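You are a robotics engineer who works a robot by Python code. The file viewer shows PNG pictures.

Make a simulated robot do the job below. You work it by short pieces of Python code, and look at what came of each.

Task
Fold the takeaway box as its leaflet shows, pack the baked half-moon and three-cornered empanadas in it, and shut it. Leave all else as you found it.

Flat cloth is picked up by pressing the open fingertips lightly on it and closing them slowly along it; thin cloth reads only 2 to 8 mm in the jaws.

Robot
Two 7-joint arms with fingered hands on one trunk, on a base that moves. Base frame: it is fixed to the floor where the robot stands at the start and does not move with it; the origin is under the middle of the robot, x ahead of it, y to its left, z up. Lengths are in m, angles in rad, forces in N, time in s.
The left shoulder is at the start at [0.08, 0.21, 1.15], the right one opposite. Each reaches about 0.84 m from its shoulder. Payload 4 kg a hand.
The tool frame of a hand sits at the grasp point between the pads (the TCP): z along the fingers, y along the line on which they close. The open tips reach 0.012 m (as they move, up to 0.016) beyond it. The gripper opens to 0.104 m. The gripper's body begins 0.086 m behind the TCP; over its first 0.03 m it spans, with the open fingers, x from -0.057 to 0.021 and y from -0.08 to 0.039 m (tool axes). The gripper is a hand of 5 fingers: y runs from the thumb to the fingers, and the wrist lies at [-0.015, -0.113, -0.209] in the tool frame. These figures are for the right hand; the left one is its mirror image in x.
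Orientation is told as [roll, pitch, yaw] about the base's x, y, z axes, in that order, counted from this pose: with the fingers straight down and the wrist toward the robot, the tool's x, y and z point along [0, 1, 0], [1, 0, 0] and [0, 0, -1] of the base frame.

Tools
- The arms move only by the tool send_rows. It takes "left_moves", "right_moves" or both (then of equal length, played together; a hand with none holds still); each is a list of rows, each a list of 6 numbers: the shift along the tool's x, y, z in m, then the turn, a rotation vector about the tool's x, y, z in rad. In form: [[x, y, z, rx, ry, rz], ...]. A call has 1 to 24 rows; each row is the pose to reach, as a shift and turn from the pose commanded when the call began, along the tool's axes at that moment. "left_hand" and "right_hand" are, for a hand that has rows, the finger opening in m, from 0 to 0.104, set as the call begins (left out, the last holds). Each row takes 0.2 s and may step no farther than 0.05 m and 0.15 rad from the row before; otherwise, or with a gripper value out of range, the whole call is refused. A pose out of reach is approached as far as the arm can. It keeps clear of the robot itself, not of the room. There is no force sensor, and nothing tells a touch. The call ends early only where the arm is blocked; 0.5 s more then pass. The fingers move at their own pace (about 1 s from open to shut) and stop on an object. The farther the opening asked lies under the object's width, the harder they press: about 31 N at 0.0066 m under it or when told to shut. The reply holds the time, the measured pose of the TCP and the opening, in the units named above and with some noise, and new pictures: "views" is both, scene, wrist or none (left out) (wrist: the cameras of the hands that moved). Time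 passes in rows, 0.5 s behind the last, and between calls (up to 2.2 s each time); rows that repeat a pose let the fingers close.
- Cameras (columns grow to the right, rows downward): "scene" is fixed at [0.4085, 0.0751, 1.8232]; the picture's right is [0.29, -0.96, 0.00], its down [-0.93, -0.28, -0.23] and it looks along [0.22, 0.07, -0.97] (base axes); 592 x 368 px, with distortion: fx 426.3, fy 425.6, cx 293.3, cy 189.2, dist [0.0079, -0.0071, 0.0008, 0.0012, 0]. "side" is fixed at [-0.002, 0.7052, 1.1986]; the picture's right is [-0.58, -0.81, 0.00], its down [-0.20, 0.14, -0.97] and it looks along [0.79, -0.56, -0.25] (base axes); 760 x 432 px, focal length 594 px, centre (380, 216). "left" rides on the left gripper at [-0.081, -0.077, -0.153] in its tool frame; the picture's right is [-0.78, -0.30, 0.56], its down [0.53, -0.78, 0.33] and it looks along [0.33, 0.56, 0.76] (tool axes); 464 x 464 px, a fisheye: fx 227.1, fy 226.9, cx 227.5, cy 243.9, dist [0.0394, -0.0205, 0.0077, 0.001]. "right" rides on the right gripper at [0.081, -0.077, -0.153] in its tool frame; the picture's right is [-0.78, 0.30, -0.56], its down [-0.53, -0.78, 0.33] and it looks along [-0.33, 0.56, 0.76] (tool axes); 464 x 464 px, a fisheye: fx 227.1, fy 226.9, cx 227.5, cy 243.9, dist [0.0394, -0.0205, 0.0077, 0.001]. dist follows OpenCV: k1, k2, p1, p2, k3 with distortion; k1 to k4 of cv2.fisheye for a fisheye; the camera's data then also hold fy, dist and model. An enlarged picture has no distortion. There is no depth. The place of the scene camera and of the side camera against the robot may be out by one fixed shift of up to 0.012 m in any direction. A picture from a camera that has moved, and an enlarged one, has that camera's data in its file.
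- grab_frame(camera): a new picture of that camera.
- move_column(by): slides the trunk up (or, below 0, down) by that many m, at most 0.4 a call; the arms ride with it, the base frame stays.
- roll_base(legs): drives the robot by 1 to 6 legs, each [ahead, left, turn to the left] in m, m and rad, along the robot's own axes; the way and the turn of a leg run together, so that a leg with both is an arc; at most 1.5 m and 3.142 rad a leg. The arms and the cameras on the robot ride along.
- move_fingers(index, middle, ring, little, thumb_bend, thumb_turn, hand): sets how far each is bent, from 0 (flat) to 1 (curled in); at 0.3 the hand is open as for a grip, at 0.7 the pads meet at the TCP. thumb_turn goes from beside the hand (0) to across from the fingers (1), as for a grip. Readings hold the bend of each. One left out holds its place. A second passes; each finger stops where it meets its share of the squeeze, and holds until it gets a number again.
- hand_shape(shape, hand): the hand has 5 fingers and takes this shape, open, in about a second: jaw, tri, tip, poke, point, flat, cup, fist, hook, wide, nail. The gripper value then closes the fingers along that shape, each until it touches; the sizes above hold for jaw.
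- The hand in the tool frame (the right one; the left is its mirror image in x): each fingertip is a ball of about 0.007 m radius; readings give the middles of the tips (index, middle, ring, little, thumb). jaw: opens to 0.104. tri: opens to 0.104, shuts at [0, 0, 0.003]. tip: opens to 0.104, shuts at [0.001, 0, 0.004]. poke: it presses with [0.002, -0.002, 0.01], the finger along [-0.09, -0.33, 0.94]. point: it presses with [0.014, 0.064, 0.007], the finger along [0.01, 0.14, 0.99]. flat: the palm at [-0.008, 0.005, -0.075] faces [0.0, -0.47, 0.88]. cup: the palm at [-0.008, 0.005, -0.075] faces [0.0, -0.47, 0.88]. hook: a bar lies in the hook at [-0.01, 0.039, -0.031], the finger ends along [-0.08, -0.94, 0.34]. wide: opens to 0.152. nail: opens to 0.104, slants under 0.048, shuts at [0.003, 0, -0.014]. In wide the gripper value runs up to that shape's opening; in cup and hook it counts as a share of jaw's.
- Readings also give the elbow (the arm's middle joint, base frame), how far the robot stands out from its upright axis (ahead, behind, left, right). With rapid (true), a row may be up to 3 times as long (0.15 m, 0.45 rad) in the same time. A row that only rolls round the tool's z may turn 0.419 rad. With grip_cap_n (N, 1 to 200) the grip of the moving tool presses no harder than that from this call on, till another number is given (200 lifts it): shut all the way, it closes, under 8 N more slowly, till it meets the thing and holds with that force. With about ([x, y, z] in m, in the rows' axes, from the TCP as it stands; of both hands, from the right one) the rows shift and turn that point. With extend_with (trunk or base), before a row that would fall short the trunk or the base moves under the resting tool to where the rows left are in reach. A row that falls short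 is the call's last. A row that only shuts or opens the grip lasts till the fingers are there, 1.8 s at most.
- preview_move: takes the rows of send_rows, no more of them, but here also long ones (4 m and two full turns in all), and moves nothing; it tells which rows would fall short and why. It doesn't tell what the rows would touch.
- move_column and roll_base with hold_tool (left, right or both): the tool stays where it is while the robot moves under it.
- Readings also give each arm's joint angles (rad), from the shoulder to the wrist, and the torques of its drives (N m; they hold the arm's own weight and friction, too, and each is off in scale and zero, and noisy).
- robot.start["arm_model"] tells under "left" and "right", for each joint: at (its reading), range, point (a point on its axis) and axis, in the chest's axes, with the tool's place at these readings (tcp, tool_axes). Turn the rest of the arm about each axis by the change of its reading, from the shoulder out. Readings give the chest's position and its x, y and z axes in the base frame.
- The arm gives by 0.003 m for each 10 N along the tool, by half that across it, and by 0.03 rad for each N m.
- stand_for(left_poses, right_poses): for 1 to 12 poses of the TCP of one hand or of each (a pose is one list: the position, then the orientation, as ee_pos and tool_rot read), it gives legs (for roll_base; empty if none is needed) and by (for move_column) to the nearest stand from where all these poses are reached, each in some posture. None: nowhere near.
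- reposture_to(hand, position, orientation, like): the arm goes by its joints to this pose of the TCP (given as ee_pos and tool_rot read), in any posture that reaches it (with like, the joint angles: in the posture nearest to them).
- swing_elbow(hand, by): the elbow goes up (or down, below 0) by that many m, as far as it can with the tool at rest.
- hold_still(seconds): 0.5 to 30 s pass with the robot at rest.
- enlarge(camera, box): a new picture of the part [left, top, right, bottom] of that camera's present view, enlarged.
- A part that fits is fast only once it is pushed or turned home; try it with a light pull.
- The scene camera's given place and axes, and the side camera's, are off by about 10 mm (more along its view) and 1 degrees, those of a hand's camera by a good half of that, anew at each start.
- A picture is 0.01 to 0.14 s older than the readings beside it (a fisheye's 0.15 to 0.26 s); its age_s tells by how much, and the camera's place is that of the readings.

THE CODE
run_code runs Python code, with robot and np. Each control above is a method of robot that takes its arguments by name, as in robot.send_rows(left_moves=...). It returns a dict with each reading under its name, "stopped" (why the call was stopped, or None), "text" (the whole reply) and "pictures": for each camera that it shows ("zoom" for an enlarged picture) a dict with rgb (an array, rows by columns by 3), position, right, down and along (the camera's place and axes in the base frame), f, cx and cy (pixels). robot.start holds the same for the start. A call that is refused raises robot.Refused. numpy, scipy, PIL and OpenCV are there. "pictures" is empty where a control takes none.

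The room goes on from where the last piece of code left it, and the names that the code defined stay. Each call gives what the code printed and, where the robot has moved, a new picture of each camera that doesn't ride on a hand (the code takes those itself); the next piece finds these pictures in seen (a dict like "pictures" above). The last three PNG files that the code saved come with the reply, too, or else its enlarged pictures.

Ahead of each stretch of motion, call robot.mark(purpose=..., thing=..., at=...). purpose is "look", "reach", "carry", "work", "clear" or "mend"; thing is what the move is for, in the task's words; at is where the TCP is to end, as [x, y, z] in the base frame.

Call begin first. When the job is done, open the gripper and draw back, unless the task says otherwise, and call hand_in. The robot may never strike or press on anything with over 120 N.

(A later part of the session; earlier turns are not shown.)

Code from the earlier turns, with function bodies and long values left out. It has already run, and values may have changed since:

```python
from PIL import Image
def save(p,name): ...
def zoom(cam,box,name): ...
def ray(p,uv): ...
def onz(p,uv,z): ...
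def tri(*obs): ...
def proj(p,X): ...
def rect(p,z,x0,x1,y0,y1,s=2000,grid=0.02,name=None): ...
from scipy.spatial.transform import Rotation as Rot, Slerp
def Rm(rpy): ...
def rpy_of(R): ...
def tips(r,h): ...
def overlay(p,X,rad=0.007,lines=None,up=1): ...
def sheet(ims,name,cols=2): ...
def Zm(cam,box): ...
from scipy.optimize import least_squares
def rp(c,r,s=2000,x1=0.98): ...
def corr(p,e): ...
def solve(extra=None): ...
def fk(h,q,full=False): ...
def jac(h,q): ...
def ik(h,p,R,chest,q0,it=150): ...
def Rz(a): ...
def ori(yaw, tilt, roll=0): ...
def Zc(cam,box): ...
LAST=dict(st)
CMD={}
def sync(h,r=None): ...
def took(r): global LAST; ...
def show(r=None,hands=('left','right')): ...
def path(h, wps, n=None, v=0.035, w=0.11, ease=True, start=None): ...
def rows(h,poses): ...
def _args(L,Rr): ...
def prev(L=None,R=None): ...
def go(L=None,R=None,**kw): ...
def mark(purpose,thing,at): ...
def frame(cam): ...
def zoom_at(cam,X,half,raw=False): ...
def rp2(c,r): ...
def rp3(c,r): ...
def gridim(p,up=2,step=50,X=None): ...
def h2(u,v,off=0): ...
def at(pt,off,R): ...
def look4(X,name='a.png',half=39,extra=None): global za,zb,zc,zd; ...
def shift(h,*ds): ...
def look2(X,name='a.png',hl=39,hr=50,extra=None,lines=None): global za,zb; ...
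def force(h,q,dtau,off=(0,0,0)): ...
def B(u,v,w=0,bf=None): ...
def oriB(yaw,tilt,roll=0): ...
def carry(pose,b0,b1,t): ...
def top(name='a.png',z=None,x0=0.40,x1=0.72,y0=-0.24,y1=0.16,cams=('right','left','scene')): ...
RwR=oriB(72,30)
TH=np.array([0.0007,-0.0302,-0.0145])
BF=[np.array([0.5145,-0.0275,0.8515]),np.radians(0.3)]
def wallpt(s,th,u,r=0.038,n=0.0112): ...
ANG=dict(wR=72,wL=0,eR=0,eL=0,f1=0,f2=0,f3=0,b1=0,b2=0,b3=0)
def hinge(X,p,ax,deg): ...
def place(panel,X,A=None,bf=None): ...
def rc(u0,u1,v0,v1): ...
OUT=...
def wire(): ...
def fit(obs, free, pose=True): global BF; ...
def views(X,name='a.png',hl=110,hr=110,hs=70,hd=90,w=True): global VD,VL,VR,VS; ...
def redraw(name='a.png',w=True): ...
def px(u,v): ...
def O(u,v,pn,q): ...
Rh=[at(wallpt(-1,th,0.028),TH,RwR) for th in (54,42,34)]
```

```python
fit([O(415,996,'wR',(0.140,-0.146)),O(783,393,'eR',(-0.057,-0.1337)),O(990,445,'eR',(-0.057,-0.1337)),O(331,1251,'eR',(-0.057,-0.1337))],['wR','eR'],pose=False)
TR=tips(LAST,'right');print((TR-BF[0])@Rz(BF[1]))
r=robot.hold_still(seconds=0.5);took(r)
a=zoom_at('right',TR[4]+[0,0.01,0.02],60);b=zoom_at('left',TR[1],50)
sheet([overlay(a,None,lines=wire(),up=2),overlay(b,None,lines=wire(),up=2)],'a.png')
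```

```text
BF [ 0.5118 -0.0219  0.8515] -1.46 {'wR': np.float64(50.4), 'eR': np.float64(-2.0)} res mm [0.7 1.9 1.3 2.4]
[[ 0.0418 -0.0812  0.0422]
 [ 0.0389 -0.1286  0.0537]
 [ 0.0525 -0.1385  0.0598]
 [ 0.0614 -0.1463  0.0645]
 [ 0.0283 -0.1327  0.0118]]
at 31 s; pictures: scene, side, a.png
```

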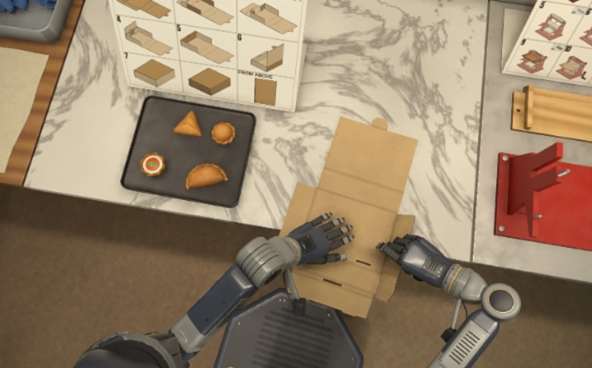

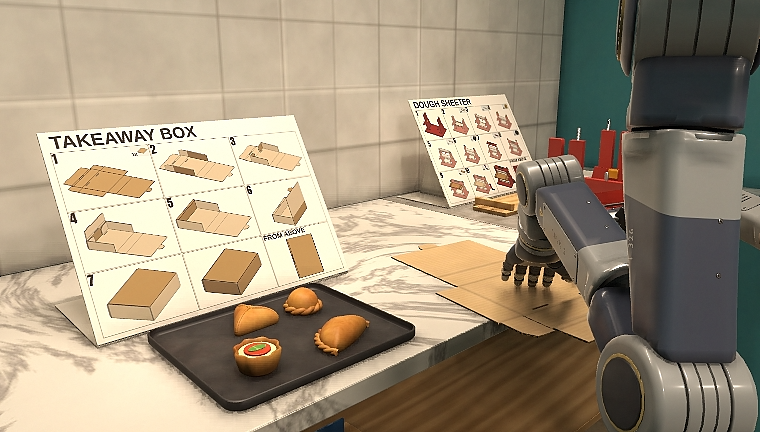

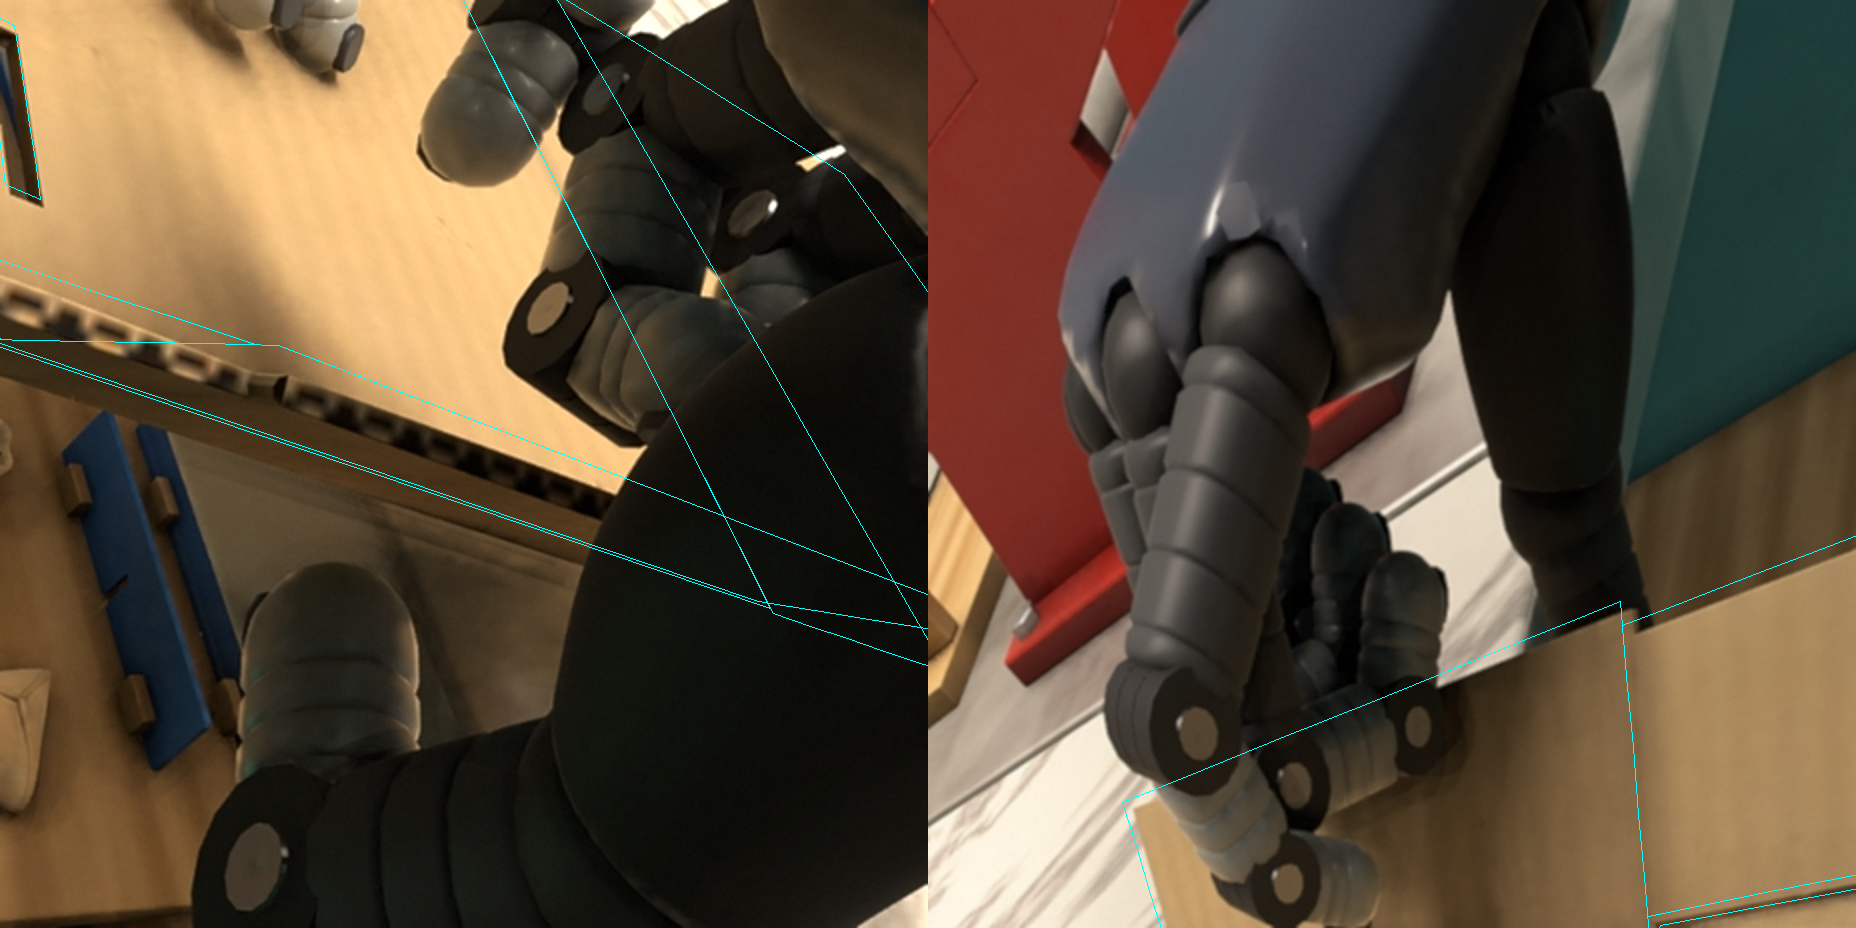

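```python
X,e=tri((a,(547/2,308/2)),(b,((1419-928)/2,727/2)));Xb=(X-BF[0])@Rz(BF[1]);print(X,e,Xb,'tool',Rm(LAST['right_tool_rot']).T@(X-np.array(LAST['right_ee_pos'])))
X2,e=tri((a,(282/2,376/2)),(b,((1625-928)/2,614/2)));print((X2-BF[0])@Rz(BF[1]),e)
X3,e=tri((a,(603/2,88/2)),(b,((1293-928)/2,785/2)));print((X3-BF[0])@Rz(BF[1]),e)
```

```text
[ 0.5467 -0.1346  0.892 ] [0.0010985585658036426, 0.0010985585658034643] [ 0.0378 -0.1118  0.0405] tool [-0.0035  0.0026 -0.0277]
[ 0.0032 -0.1283  0.0349] [0.0006813205586068213, 0.0006813205586066929]
[ 0.0457 -0.0873  0.0543] [0.0007700615546929714, 0.0007700615546929791]
at 31 s; pictures: none, as the robot has not moved
```

```python
ANG['wR']=49;ANG['eR']=0
RwR=oriB(74,30)
Rh=[at(wallpt(-1,th,0.04,r=0.039),TH,RwR) for th in (45,62,82,102,118,128)]
mark('work','takeaway box: right side wall',Rh[-1][0])
r=go(None,Rh);show()
ANG['wR']=128
views(B(0.03,-0.07,0.02),hs=100,w=True)
```

```text
left pos [0.5028 0.0447 0.8439] dev mm [3.2 0.9 4.3] drot [-0.027 -0.03   0.005] w 0.0002 flat
   q [-1.011, -0.182, 0.531, 2.058, 0.257, -1.339, -0.283] tau [-1.12, 0.52, -0.94, 2.21, 0.24, -0.53, -0.15] elbow [0.205, 0.2655, 0.9439]
   tips [[-0.0127, 0.0976, -0.0246], [0.0109, 0.1059, -0.0195], [0.0331, 0.0976, -0.0242], [0.0549, 0.0761, -0.0359], [-0.0407, 0.0563, -0.0472]] bend [0.0, 0.0, 0.0, 0.0, 0.7, 0.0]
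right pos [ 0.5599 -0.0696  0.8916] dev mm [-0.5  2.5 -0.1] drot [ 0.001 -0.003  0.003] w 0.0449 nail
   q [1.421, -0.003, -1.196, 1.773, 1.161, -1.578, -1.358] tau [-1.24, -0.55, -0.89, 4.65, 1.37, 0.38, -0.09] elbow [0.2295, -0.205, 0.9378]
   tips [[0.0007, 0.03, -0.0139], [-0.009, -0.0044, -0.0472], [-0.0247, -0.0065, -0.0555], [-0.0353, -0.0086, -0.0622], [0.0, -0.03, -0.0149]] bend [0.61, 0.93, 0.95, 0.96, 0.4, 1.0]
chest [0.1703, 0.0004, 1.2366] t 32.4
at 32 s; pictures: scene, side, a.png
```

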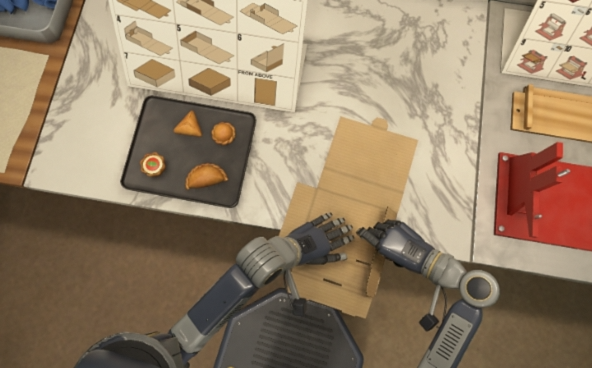

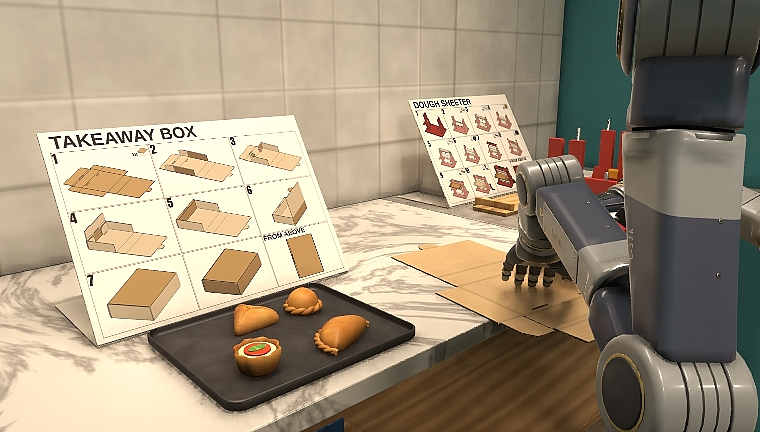

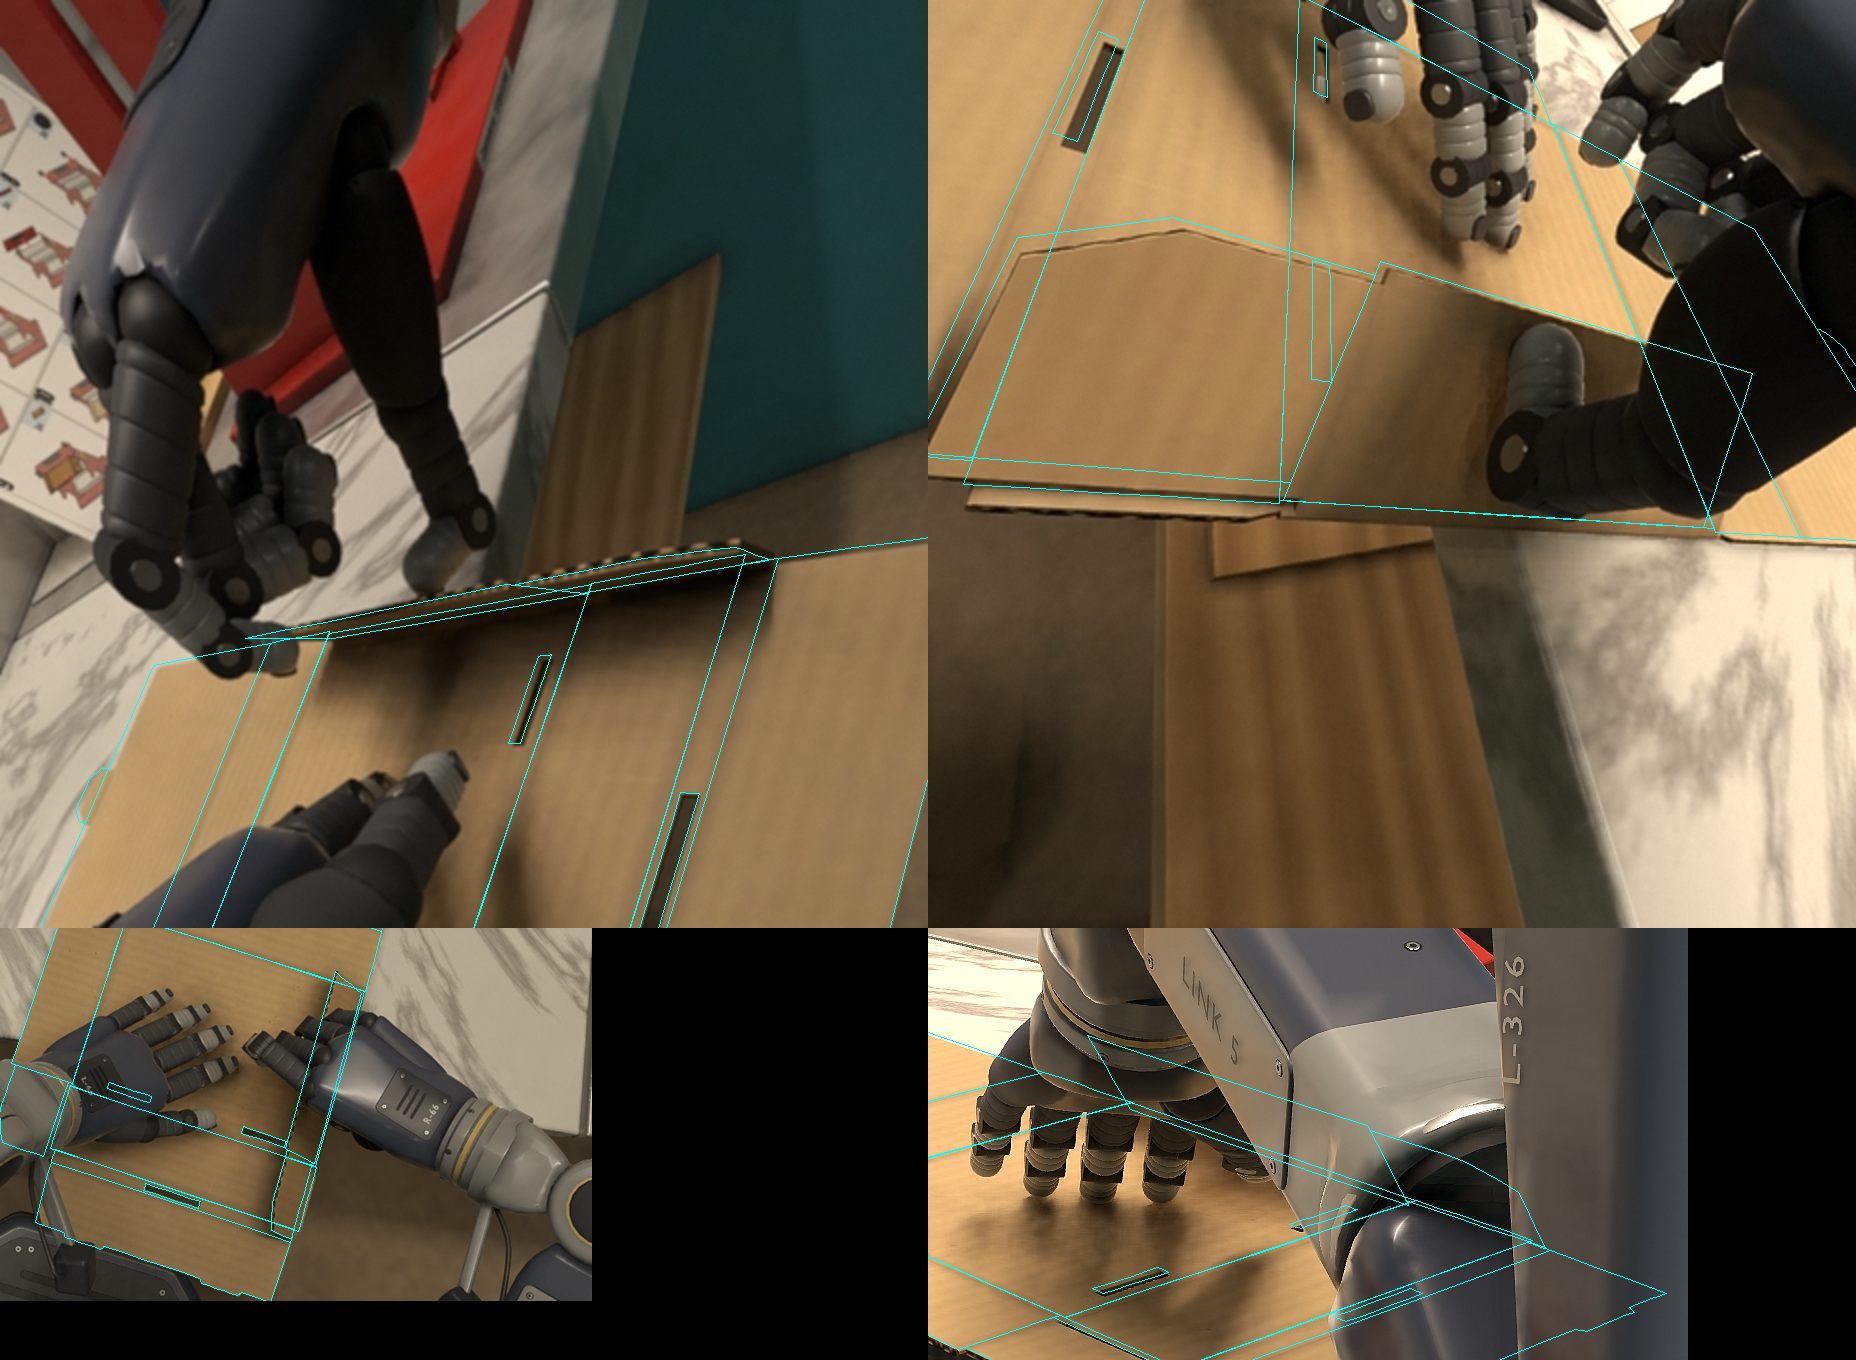

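```python
Rh=[at(wallpt(-1,th,0.04,r=0.039),TH,RwR) for th in (138,146,148,148,138,118,96,78,68)]
mark('work','takeaway box: right side wall',Rh[-1][0])
r=go(None,Rh);show(hands=['right'])
ANG['wR']=90
views(B(0.03,-0.07,0.02),hs=100,w=True)
```

```text
right pos [ 0.5598 -0.1098  0.8866] dev mm [0.4 2.5 0.6] drot [ 0.001 -0.002  0.002] w 0.0462 nail
   q [1.442, 0.065, -1.129, 1.724, 1.236, -1.639, -1.403] tau [0.12, 1.08, 0.47, 5.2, 1.07, 0.35, -0.14] elbow [0.2351, -0.222, 0.9378]
   tips [[0.0007, 0.03, -0.0139], [-0.009, -0.0044, -0.0472], [-0.0247, -0.0065, -0.0555], [-0.0353, -0.0086, -0.0622], [0.002, -0.0311, -0.0154]] bend [0.61, 0.93, 0.95, 0.96, 0.39, 1.0]
chest [0.1704, 0.0008, 1.2366] t 34.7
at 35 s; pictures: scene, side, a.png
```

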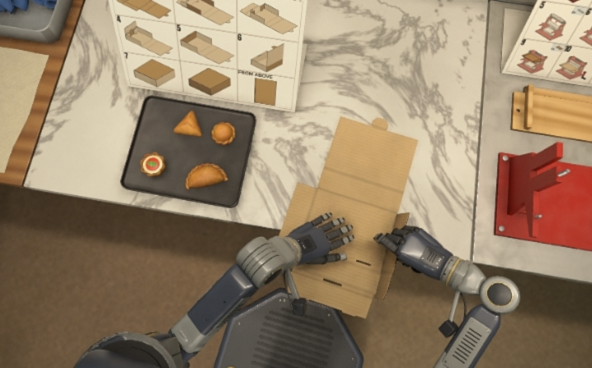

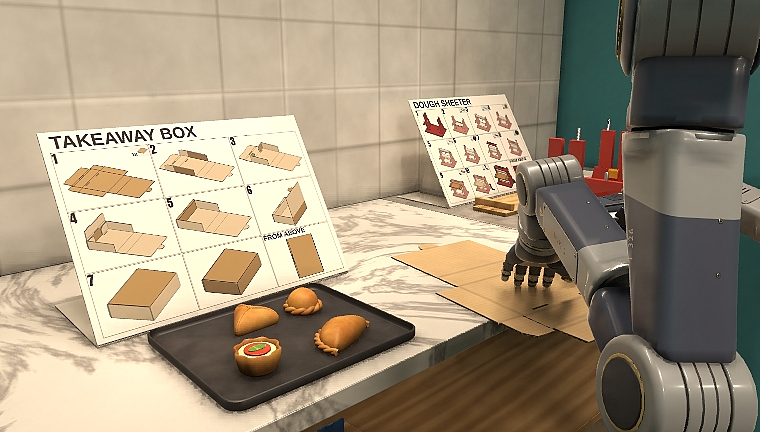

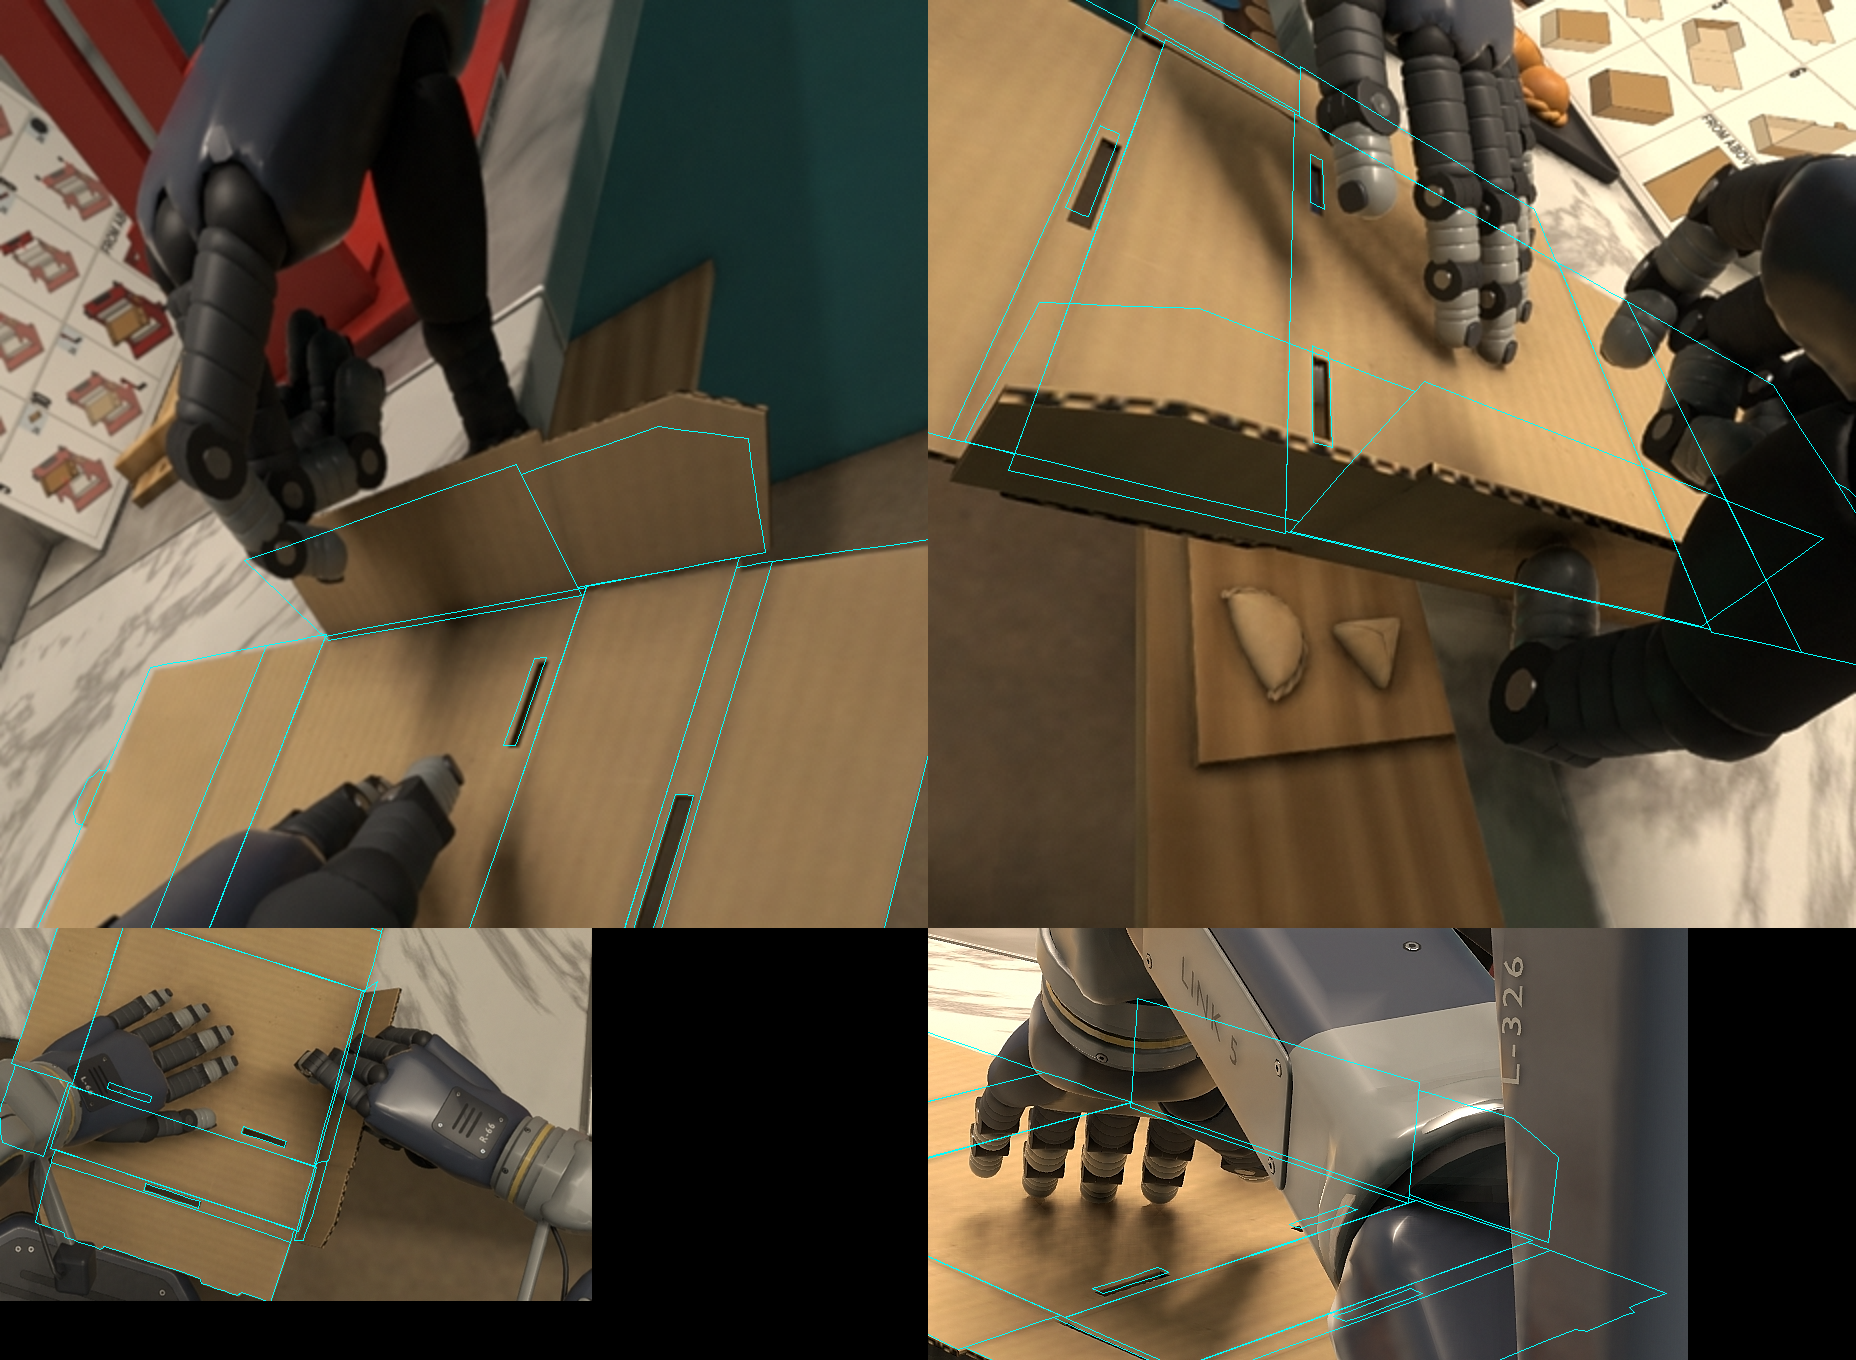

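```python
mark('clear','takeaway box: right side wall',CMD['right'][0]+[0,-0.018,0])
r=go(None,shift('right',[0,-0.008,-0.001],[0,-0.018,-0.002]));show(hands=['right'])
ANG['wR']=67
views(B(0.03,-0.07,0.02),hs=100,w=True)
```

```text
right pos [ 0.5584 -0.1288  0.8836] dev mm [-1.   1.5 -0.4] drot [ 0.001 -0.002  0.002] w 0.0462 nail
   q [1.452, 0.099, -1.103, 1.696, 1.271, -1.663, -1.428] tau [0.47, 1.33, 0.74, 5.51, 1.08, 0.22, -0.13] elbow [0.2362, -0.2349, 0.9375]
   tips [[0.0007, 0.03, -0.0139], [-0.009, -0.0044, -0.0472], [-0.0247, -0.0065, -0.0555], [-0.0353, -0.0086, -0.0622], [0.001, -0.0313, -0.0153]] bend [0.61, 0.93, 0.95, 0.96, 0.39, 1.0]
chest [0.1704, 0.0005, 1.2366] t 35.6
at 36 s; pictures: scene, side, a.png
```

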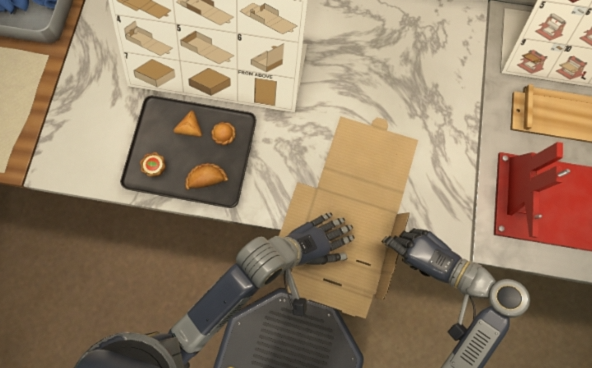

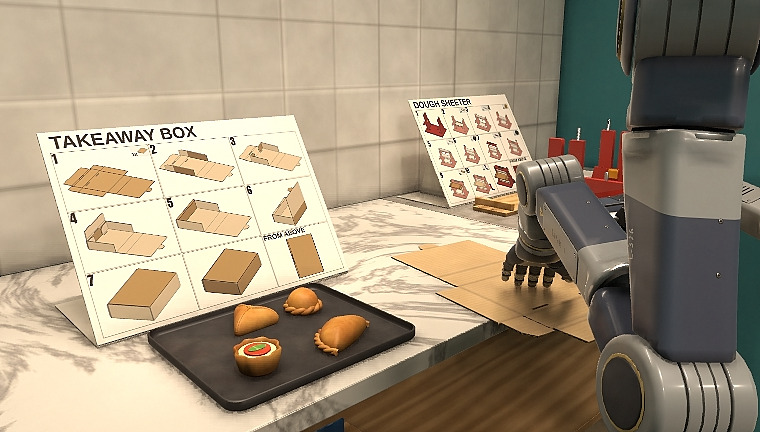

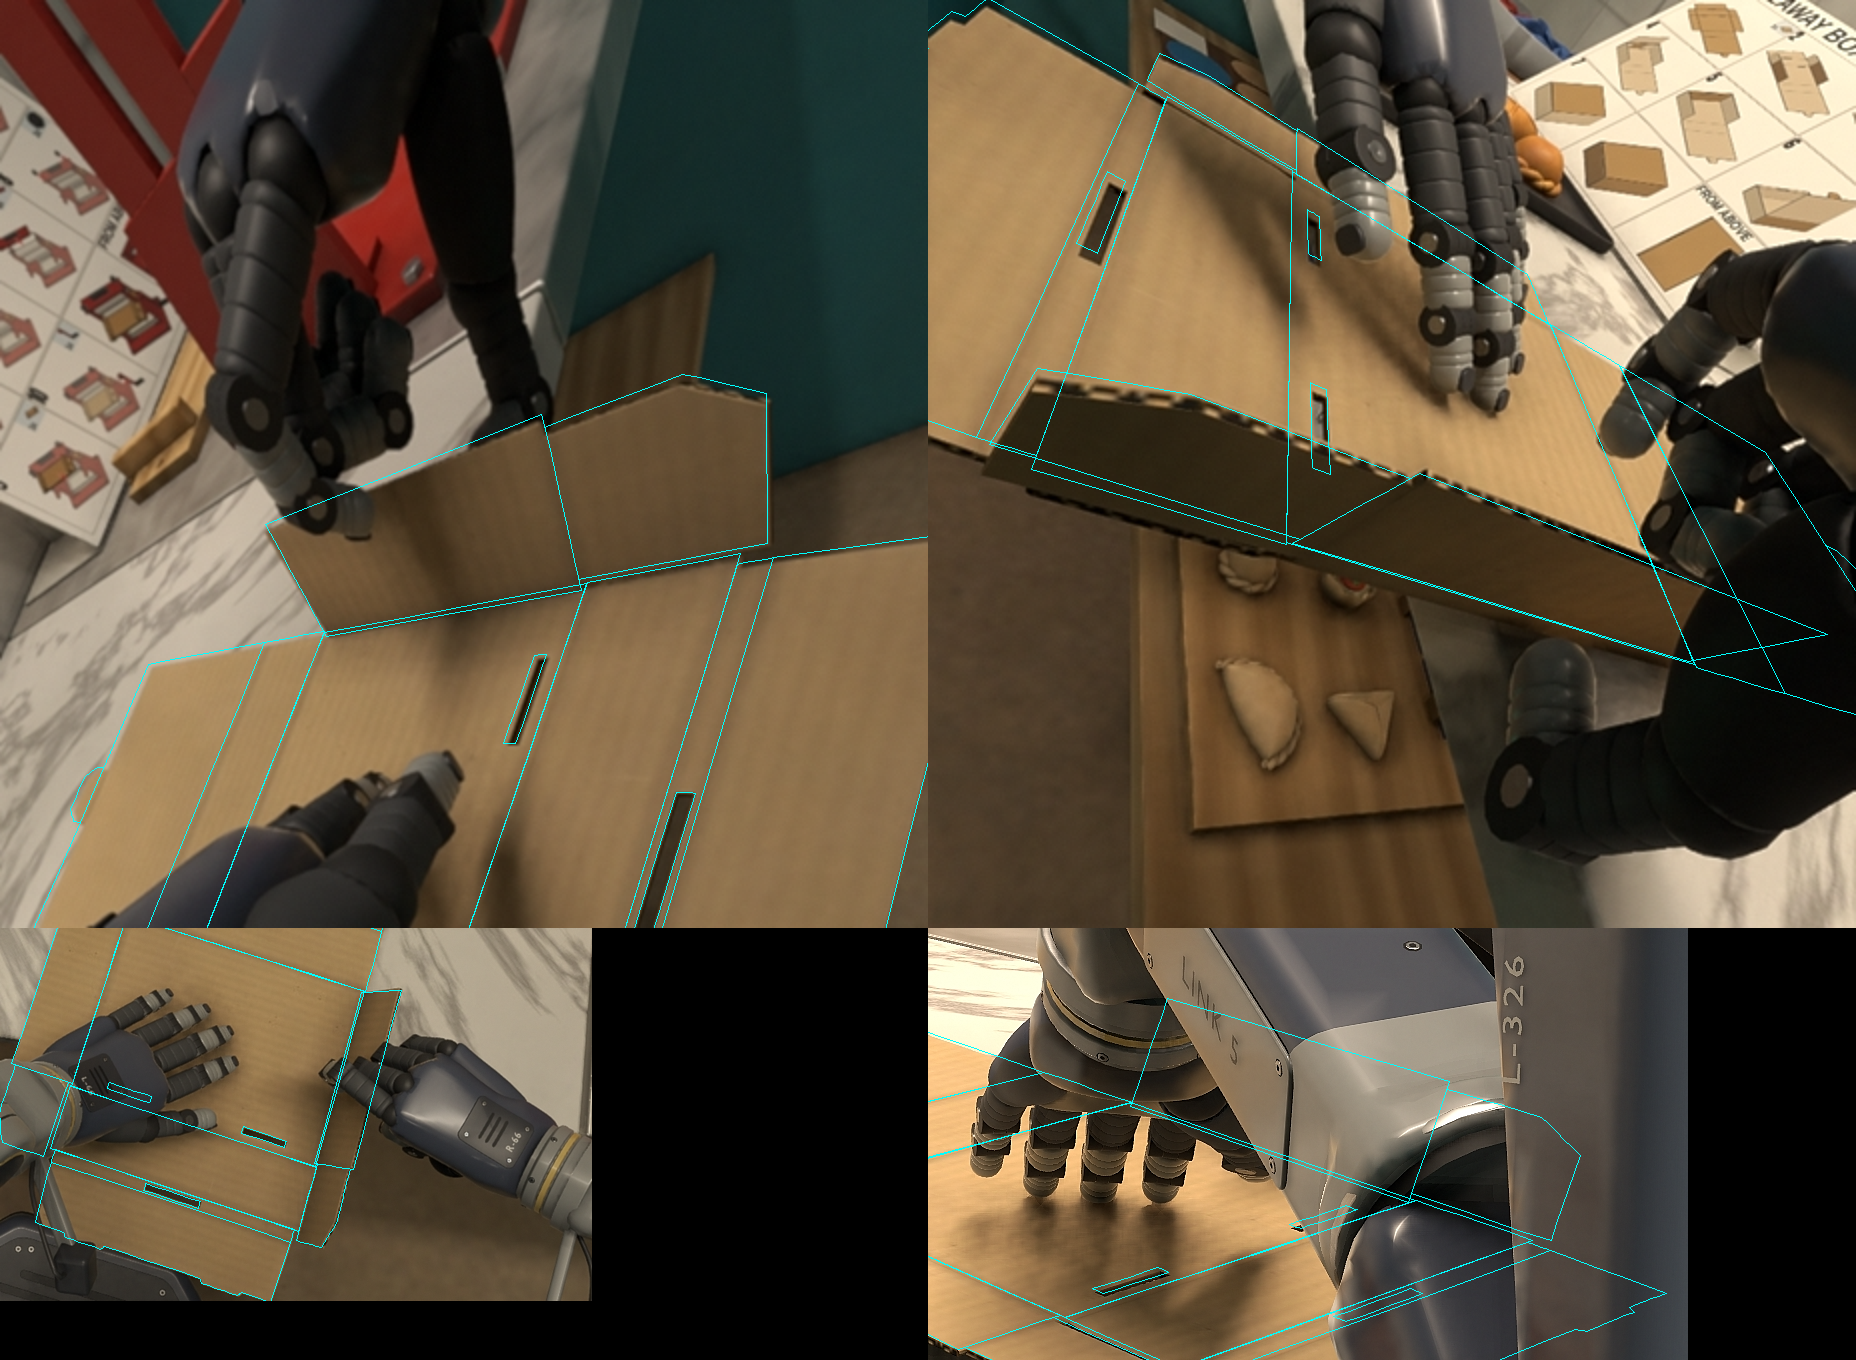

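```python
Rh=[]
for th,u,tl in ((62,0.052,29),(80,0.06,27),(100,0.066,24),(120,0.07,21),(138,0.072,18),(152,0.072,15),(161,0.072,13),(166,0.072,11),(170,0.072,9),(174,0.072,7)):
    Rh.append(at(wallpt(-1,th,u,r=0.039),TH,oriB(76,tl)))
Rh.append(at(B(0.072,-0.058,0.0125),TH,oriB(76,4)))
THL=TH*[-1,1,1]
RwL=oriB(-68,30)
preL=at(B(0.013,0.172,0.03),THL,RwL)
Lm=path('left',[(CMD['left'][0]+[0,0.012,0.03],CMD['left'][1]),preL],n=8)
Lh=[CMD['left']]*7+Lm
prev(Lh,Rh)
mark('work','takeaway box: right side wall',Rh[-1][0])
r=go(Lh,Rh);show()
mark('reach','takeaway box: left side wall',preL[0])
r=took(robot.hand_shape(shape='nail',hand='left'));show()
ANG['wR']=175
print((tips(LAST,'right')-BF[0])@Rz(BF[1]))
views(B(0.03,-0.03,0.02),hs=100,w=True)
```

```text
every row is in reach
left fingertips at the last pose, as now bent (base frame): [[0.555, 0.048, 0.955], [0.58, 0.046, 0.955], [0.598, 0.063, 0.954], [0.609, 0.094, 0.954], [0.513, 0.081, 0.954]]
right fingertips at the last pose, as now bent (base frame): [[0.598, -0.023, 0.868], [0.598, -0.06, 0.898], [0.612, -0.068, 0.906], [0.622, -0.072, 0.913], [0.582, -0.081, 0.865]]
left pos [0.542  0.1193 0.8838] dev mm [ 0.5  0.7 -0.2] drot [-0.002  0.003  0.   ] w 0.0002 flat
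   q [-0.862, -0.148, 1.159, 1.792, 1.3, -1.555, -1.388] tau [-0.3, 1.2, -0.41, 5.6, 1.39, 0.3, -0.06] elbow [0.2003, 0.2372, 0.943]
   tips [[-0.0127, 0.0976, -0.0246], [0.0103, 0.1063, -0.0187], [0.0331, 0.0976, -0.0242], [0.0549, 0.0761, -0.0359], [-0.0407, 0.0563, -0.0472]] bend [0.0, 0.0, 0.0, 0.0, 0.7, 0.0]
right pos [ 0.5937 -0.0501  0.8597] dev mm [2.5 1.8 8.1] drot [-0.006 -0.007  0.006] w 0.0475 nail
   q [0.836, 0.482, -1.246, 1.691, 0.974, -1.316, -0.805] tau [0.34, 2.71, -0.47, 0.08, -0.47, -0.75, -0.16] elbow [0.3264, -0.3213, 0.9673]
   tips [[0.0007, 0.03, -0.0139], [-0.009, -0.0044, -0.0472], [-0.0247, -0.0065, -0.0555], [-0.0353, -0.0086, -0.0622], [0.0008, -0.0314, -0.0143]] bend [0.61, 0.93, 0.95, 0.96, 0.38, 1.0]
chest [0.1698, 0.0006, 1.2371] t 39.8
left pos [0.5418 0.1193 0.8839] dev mm [ 0.3  0.7 -0.1] drot [-0.002  0.003  0.   ] w 0.094 nail
   q [-0.862, -0.15, 1.159, 1.794, 1.3, -1.555, -1.388] tau [-0.32, 1.45, 0.01, 5.63, 1.18, 0.28, -0.09] elbow [0.2003, 0.2372, 0.943]
   tips [[-0.0006, 0.0591, 0.0025], [0.0093, -0.0036, -0.0436], [0.0255, -0.0073, -0.05], [0.0368, -0.0079, -0.0574], [-0.0102, -0.0525, 0.0037]] bend [0.3, 0.9, 0.92, 0.93, 0.32, 0.91]
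right pos [ 0.5923 -0.049   0.859 ] dev mm [1.1 2.9 7.4] drot [-0.004 -0.006  0.006] w 0.0466 nail
   q [0.84, 0.478, -1.248, 1.691, 0.974, -1.316, -0.808] tau [-0.02, 2.9, -0.26, 0.78, -0.35, -0.52, -0.13] elbow [0.3242, -0.3211, 0.9703]
   tips [[0.0007, 0.03, -0.0139], [-0.009, -0.0044, -0.0472], [-0.0247, -0.0065, -0.0555], [-0.0353, -0.0086, -0.0622], [0.0, -0.031, -0.0138]] bend [0.61, 0.93, 0.95, 0.96, 0.39, 1.0]
chest [0.1698, 0.0005, 1.2371] t 41.0
[[ 0.0873  0.0034  0.0234]
 [ 0.0878 -0.0344  0.0544]
 [ 0.1024 -0.0407  0.0626]
 [ 0.112  -0.0457  0.0692]
 [ 0.0736 -0.0559  0.0192]]
at 41 s; pictures: scene, side, a.png
```

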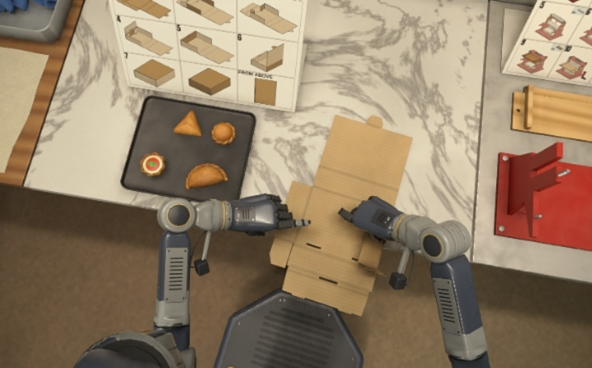

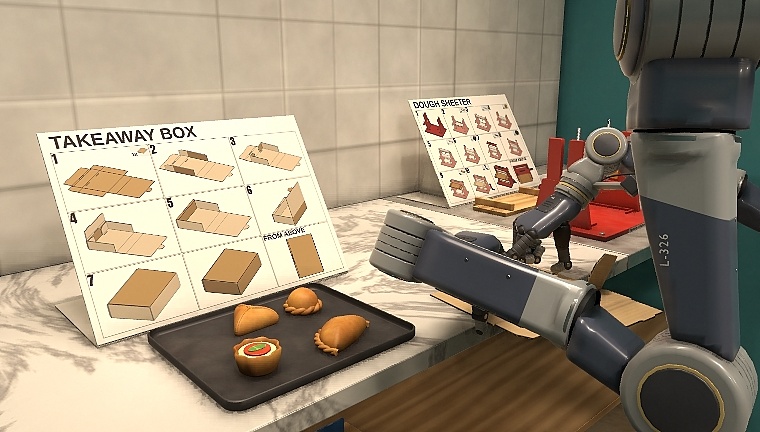

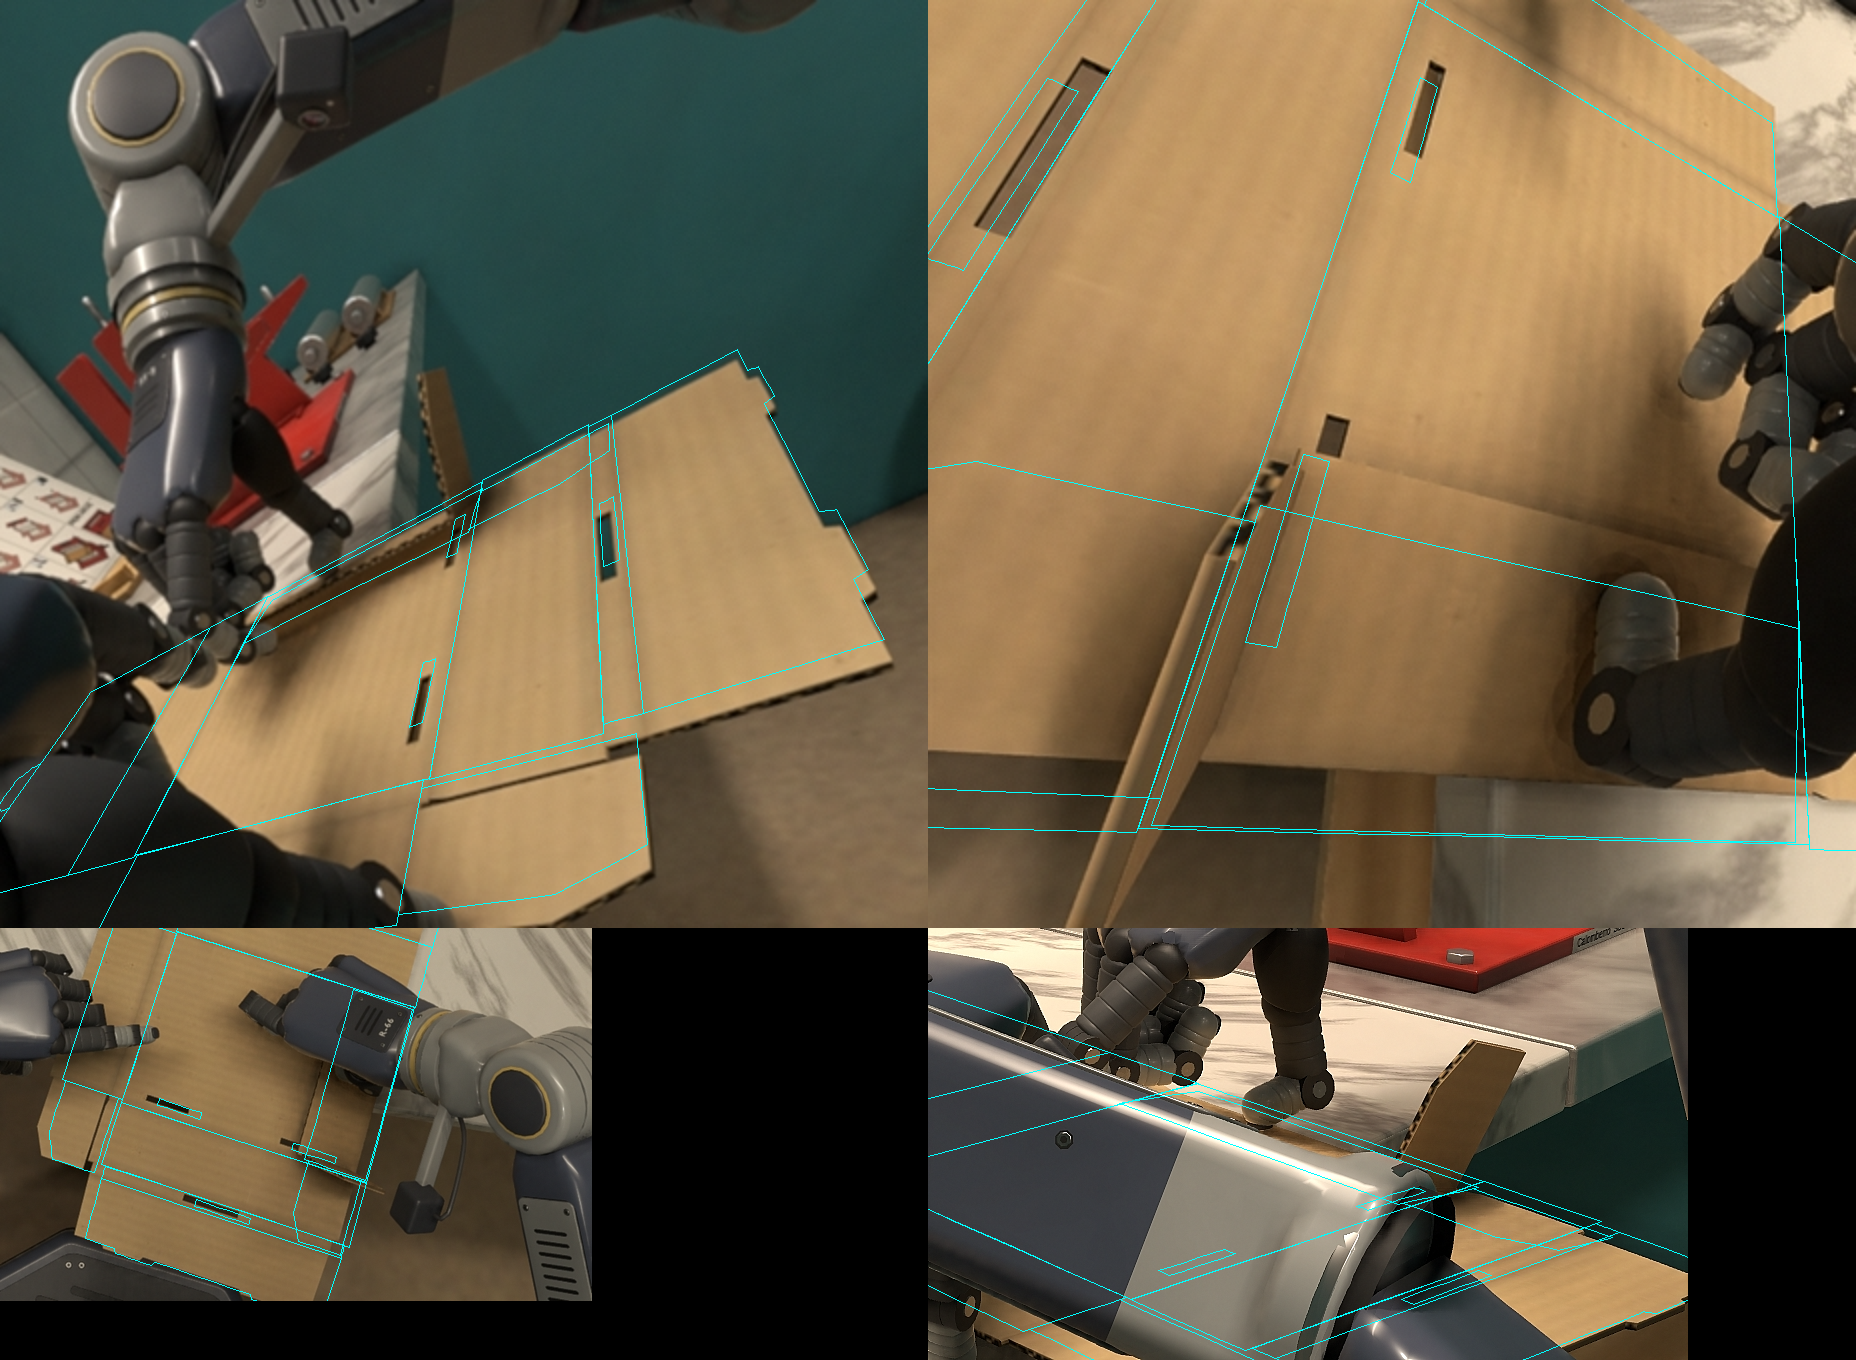

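```python
ANG['wR']=165;ANG['eR']=-70
fit([O(168,1104,'base',(0.009,0.0535)),O(210,1207,'f2',(-0.0545,0)),O(419,709,'base',(0.009,0.0535)),O(607,546,'f2',(-0.0545,0)),O(1424,110,'base',(0.009,0.0535)),O(1047,146,'f2',(-0.0545,0)),O(77,1235,'f3',(-0.105,0.0915)),O(891,663,'f3',(-0.105,0.0915)),O(738,361,'f3',(-0.105,-0.0915)),O(1773,107,'wL',(0.14,0.146)),
 O(1299,451,'wR',(0.002,-0.146,-0.003)),O(1522,1050,'eR',(-0.057,-0.1005)),O(443,369,'eR',(-0.057,-0.1005))],['wR','eR'])
RhR=oriB(76,-17)
IX=np.array([0.0007,0.03,-0.0139])
p_h=at(B(0.088,-0.004,0.0045),IX,RhR)
print('thumb',(p_h[0]+RhR@TH-BF[0])@Rz(BF[1]))
Rh=path('right',[p_h],n=4)
prev(None,Rh)
mark('mend','takeaway box: right ear',p_h[0])
r=go(None,Rh);show(hands=['right'])
print((tips(LAST,'right')-BF[0])@Rz(BF[1]))
ANG['wR']=155;ANG['eR']=-30
views(B(0.03,-0.03,0.02),hs=100,w=True)
```

```text
BF [ 0.5133 -0.0131  0.8515] -1.06 {'wR': np.float64(165.6), 'eR': np.float64(-78.2)} res mm [0.7 1.6 0.6 0.7 1.3 1.9 1.2 0.5 1.1 0.2 0.8 0.4 0.4]
thumb [ 0.0741 -0.0597  0.0227]
every row is in reach
right fingertips at the last pose, as now bent (base frame): [[0.601, -0.017, 0.856], [0.604, -0.042, 0.898], [0.62, -0.047, 0.906], [0.631, -0.048, 0.913], [0.586, -0.073, 0.875]]
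right pos [ 0.5951 -0.0486  0.8537] dev mm [1.8 2.  2.2] drot [ 0.007 -0.009  0.001] w 0.0472 nail
   q [0.517, 0.709, -1.248, 1.595, 0.843, -1.477, -0.476] tau [-0.5, 5.67, 1.81, 3.15, 0.18, 0.72, -0.16] elbow [0.404, -0.3178, 1.0052]
   tips [[0.0009, 0.0303, -0.0156], [-0.009, -0.0044, -0.0472], [-0.0247, -0.0065, -0.0555], [-0.0353, -0.0086, -0.0622], [0.0031, -0.0321, -0.0139]] bend [0.62, 0.93, 0.95, 0.96, 0.38, 1.0]
chest [0.1703, 0.0001, 1.2376] t 42.5
[[ 0.0896 -0.0012  0.0085]
 [ 0.0931 -0.0271  0.0488]
 [ 0.1084 -0.0306  0.0574]
 [ 0.1186 -0.0332  0.0645]
 [ 0.0729 -0.0592  0.0246]]
at 43 s; pictures: scene, side, a.png
```

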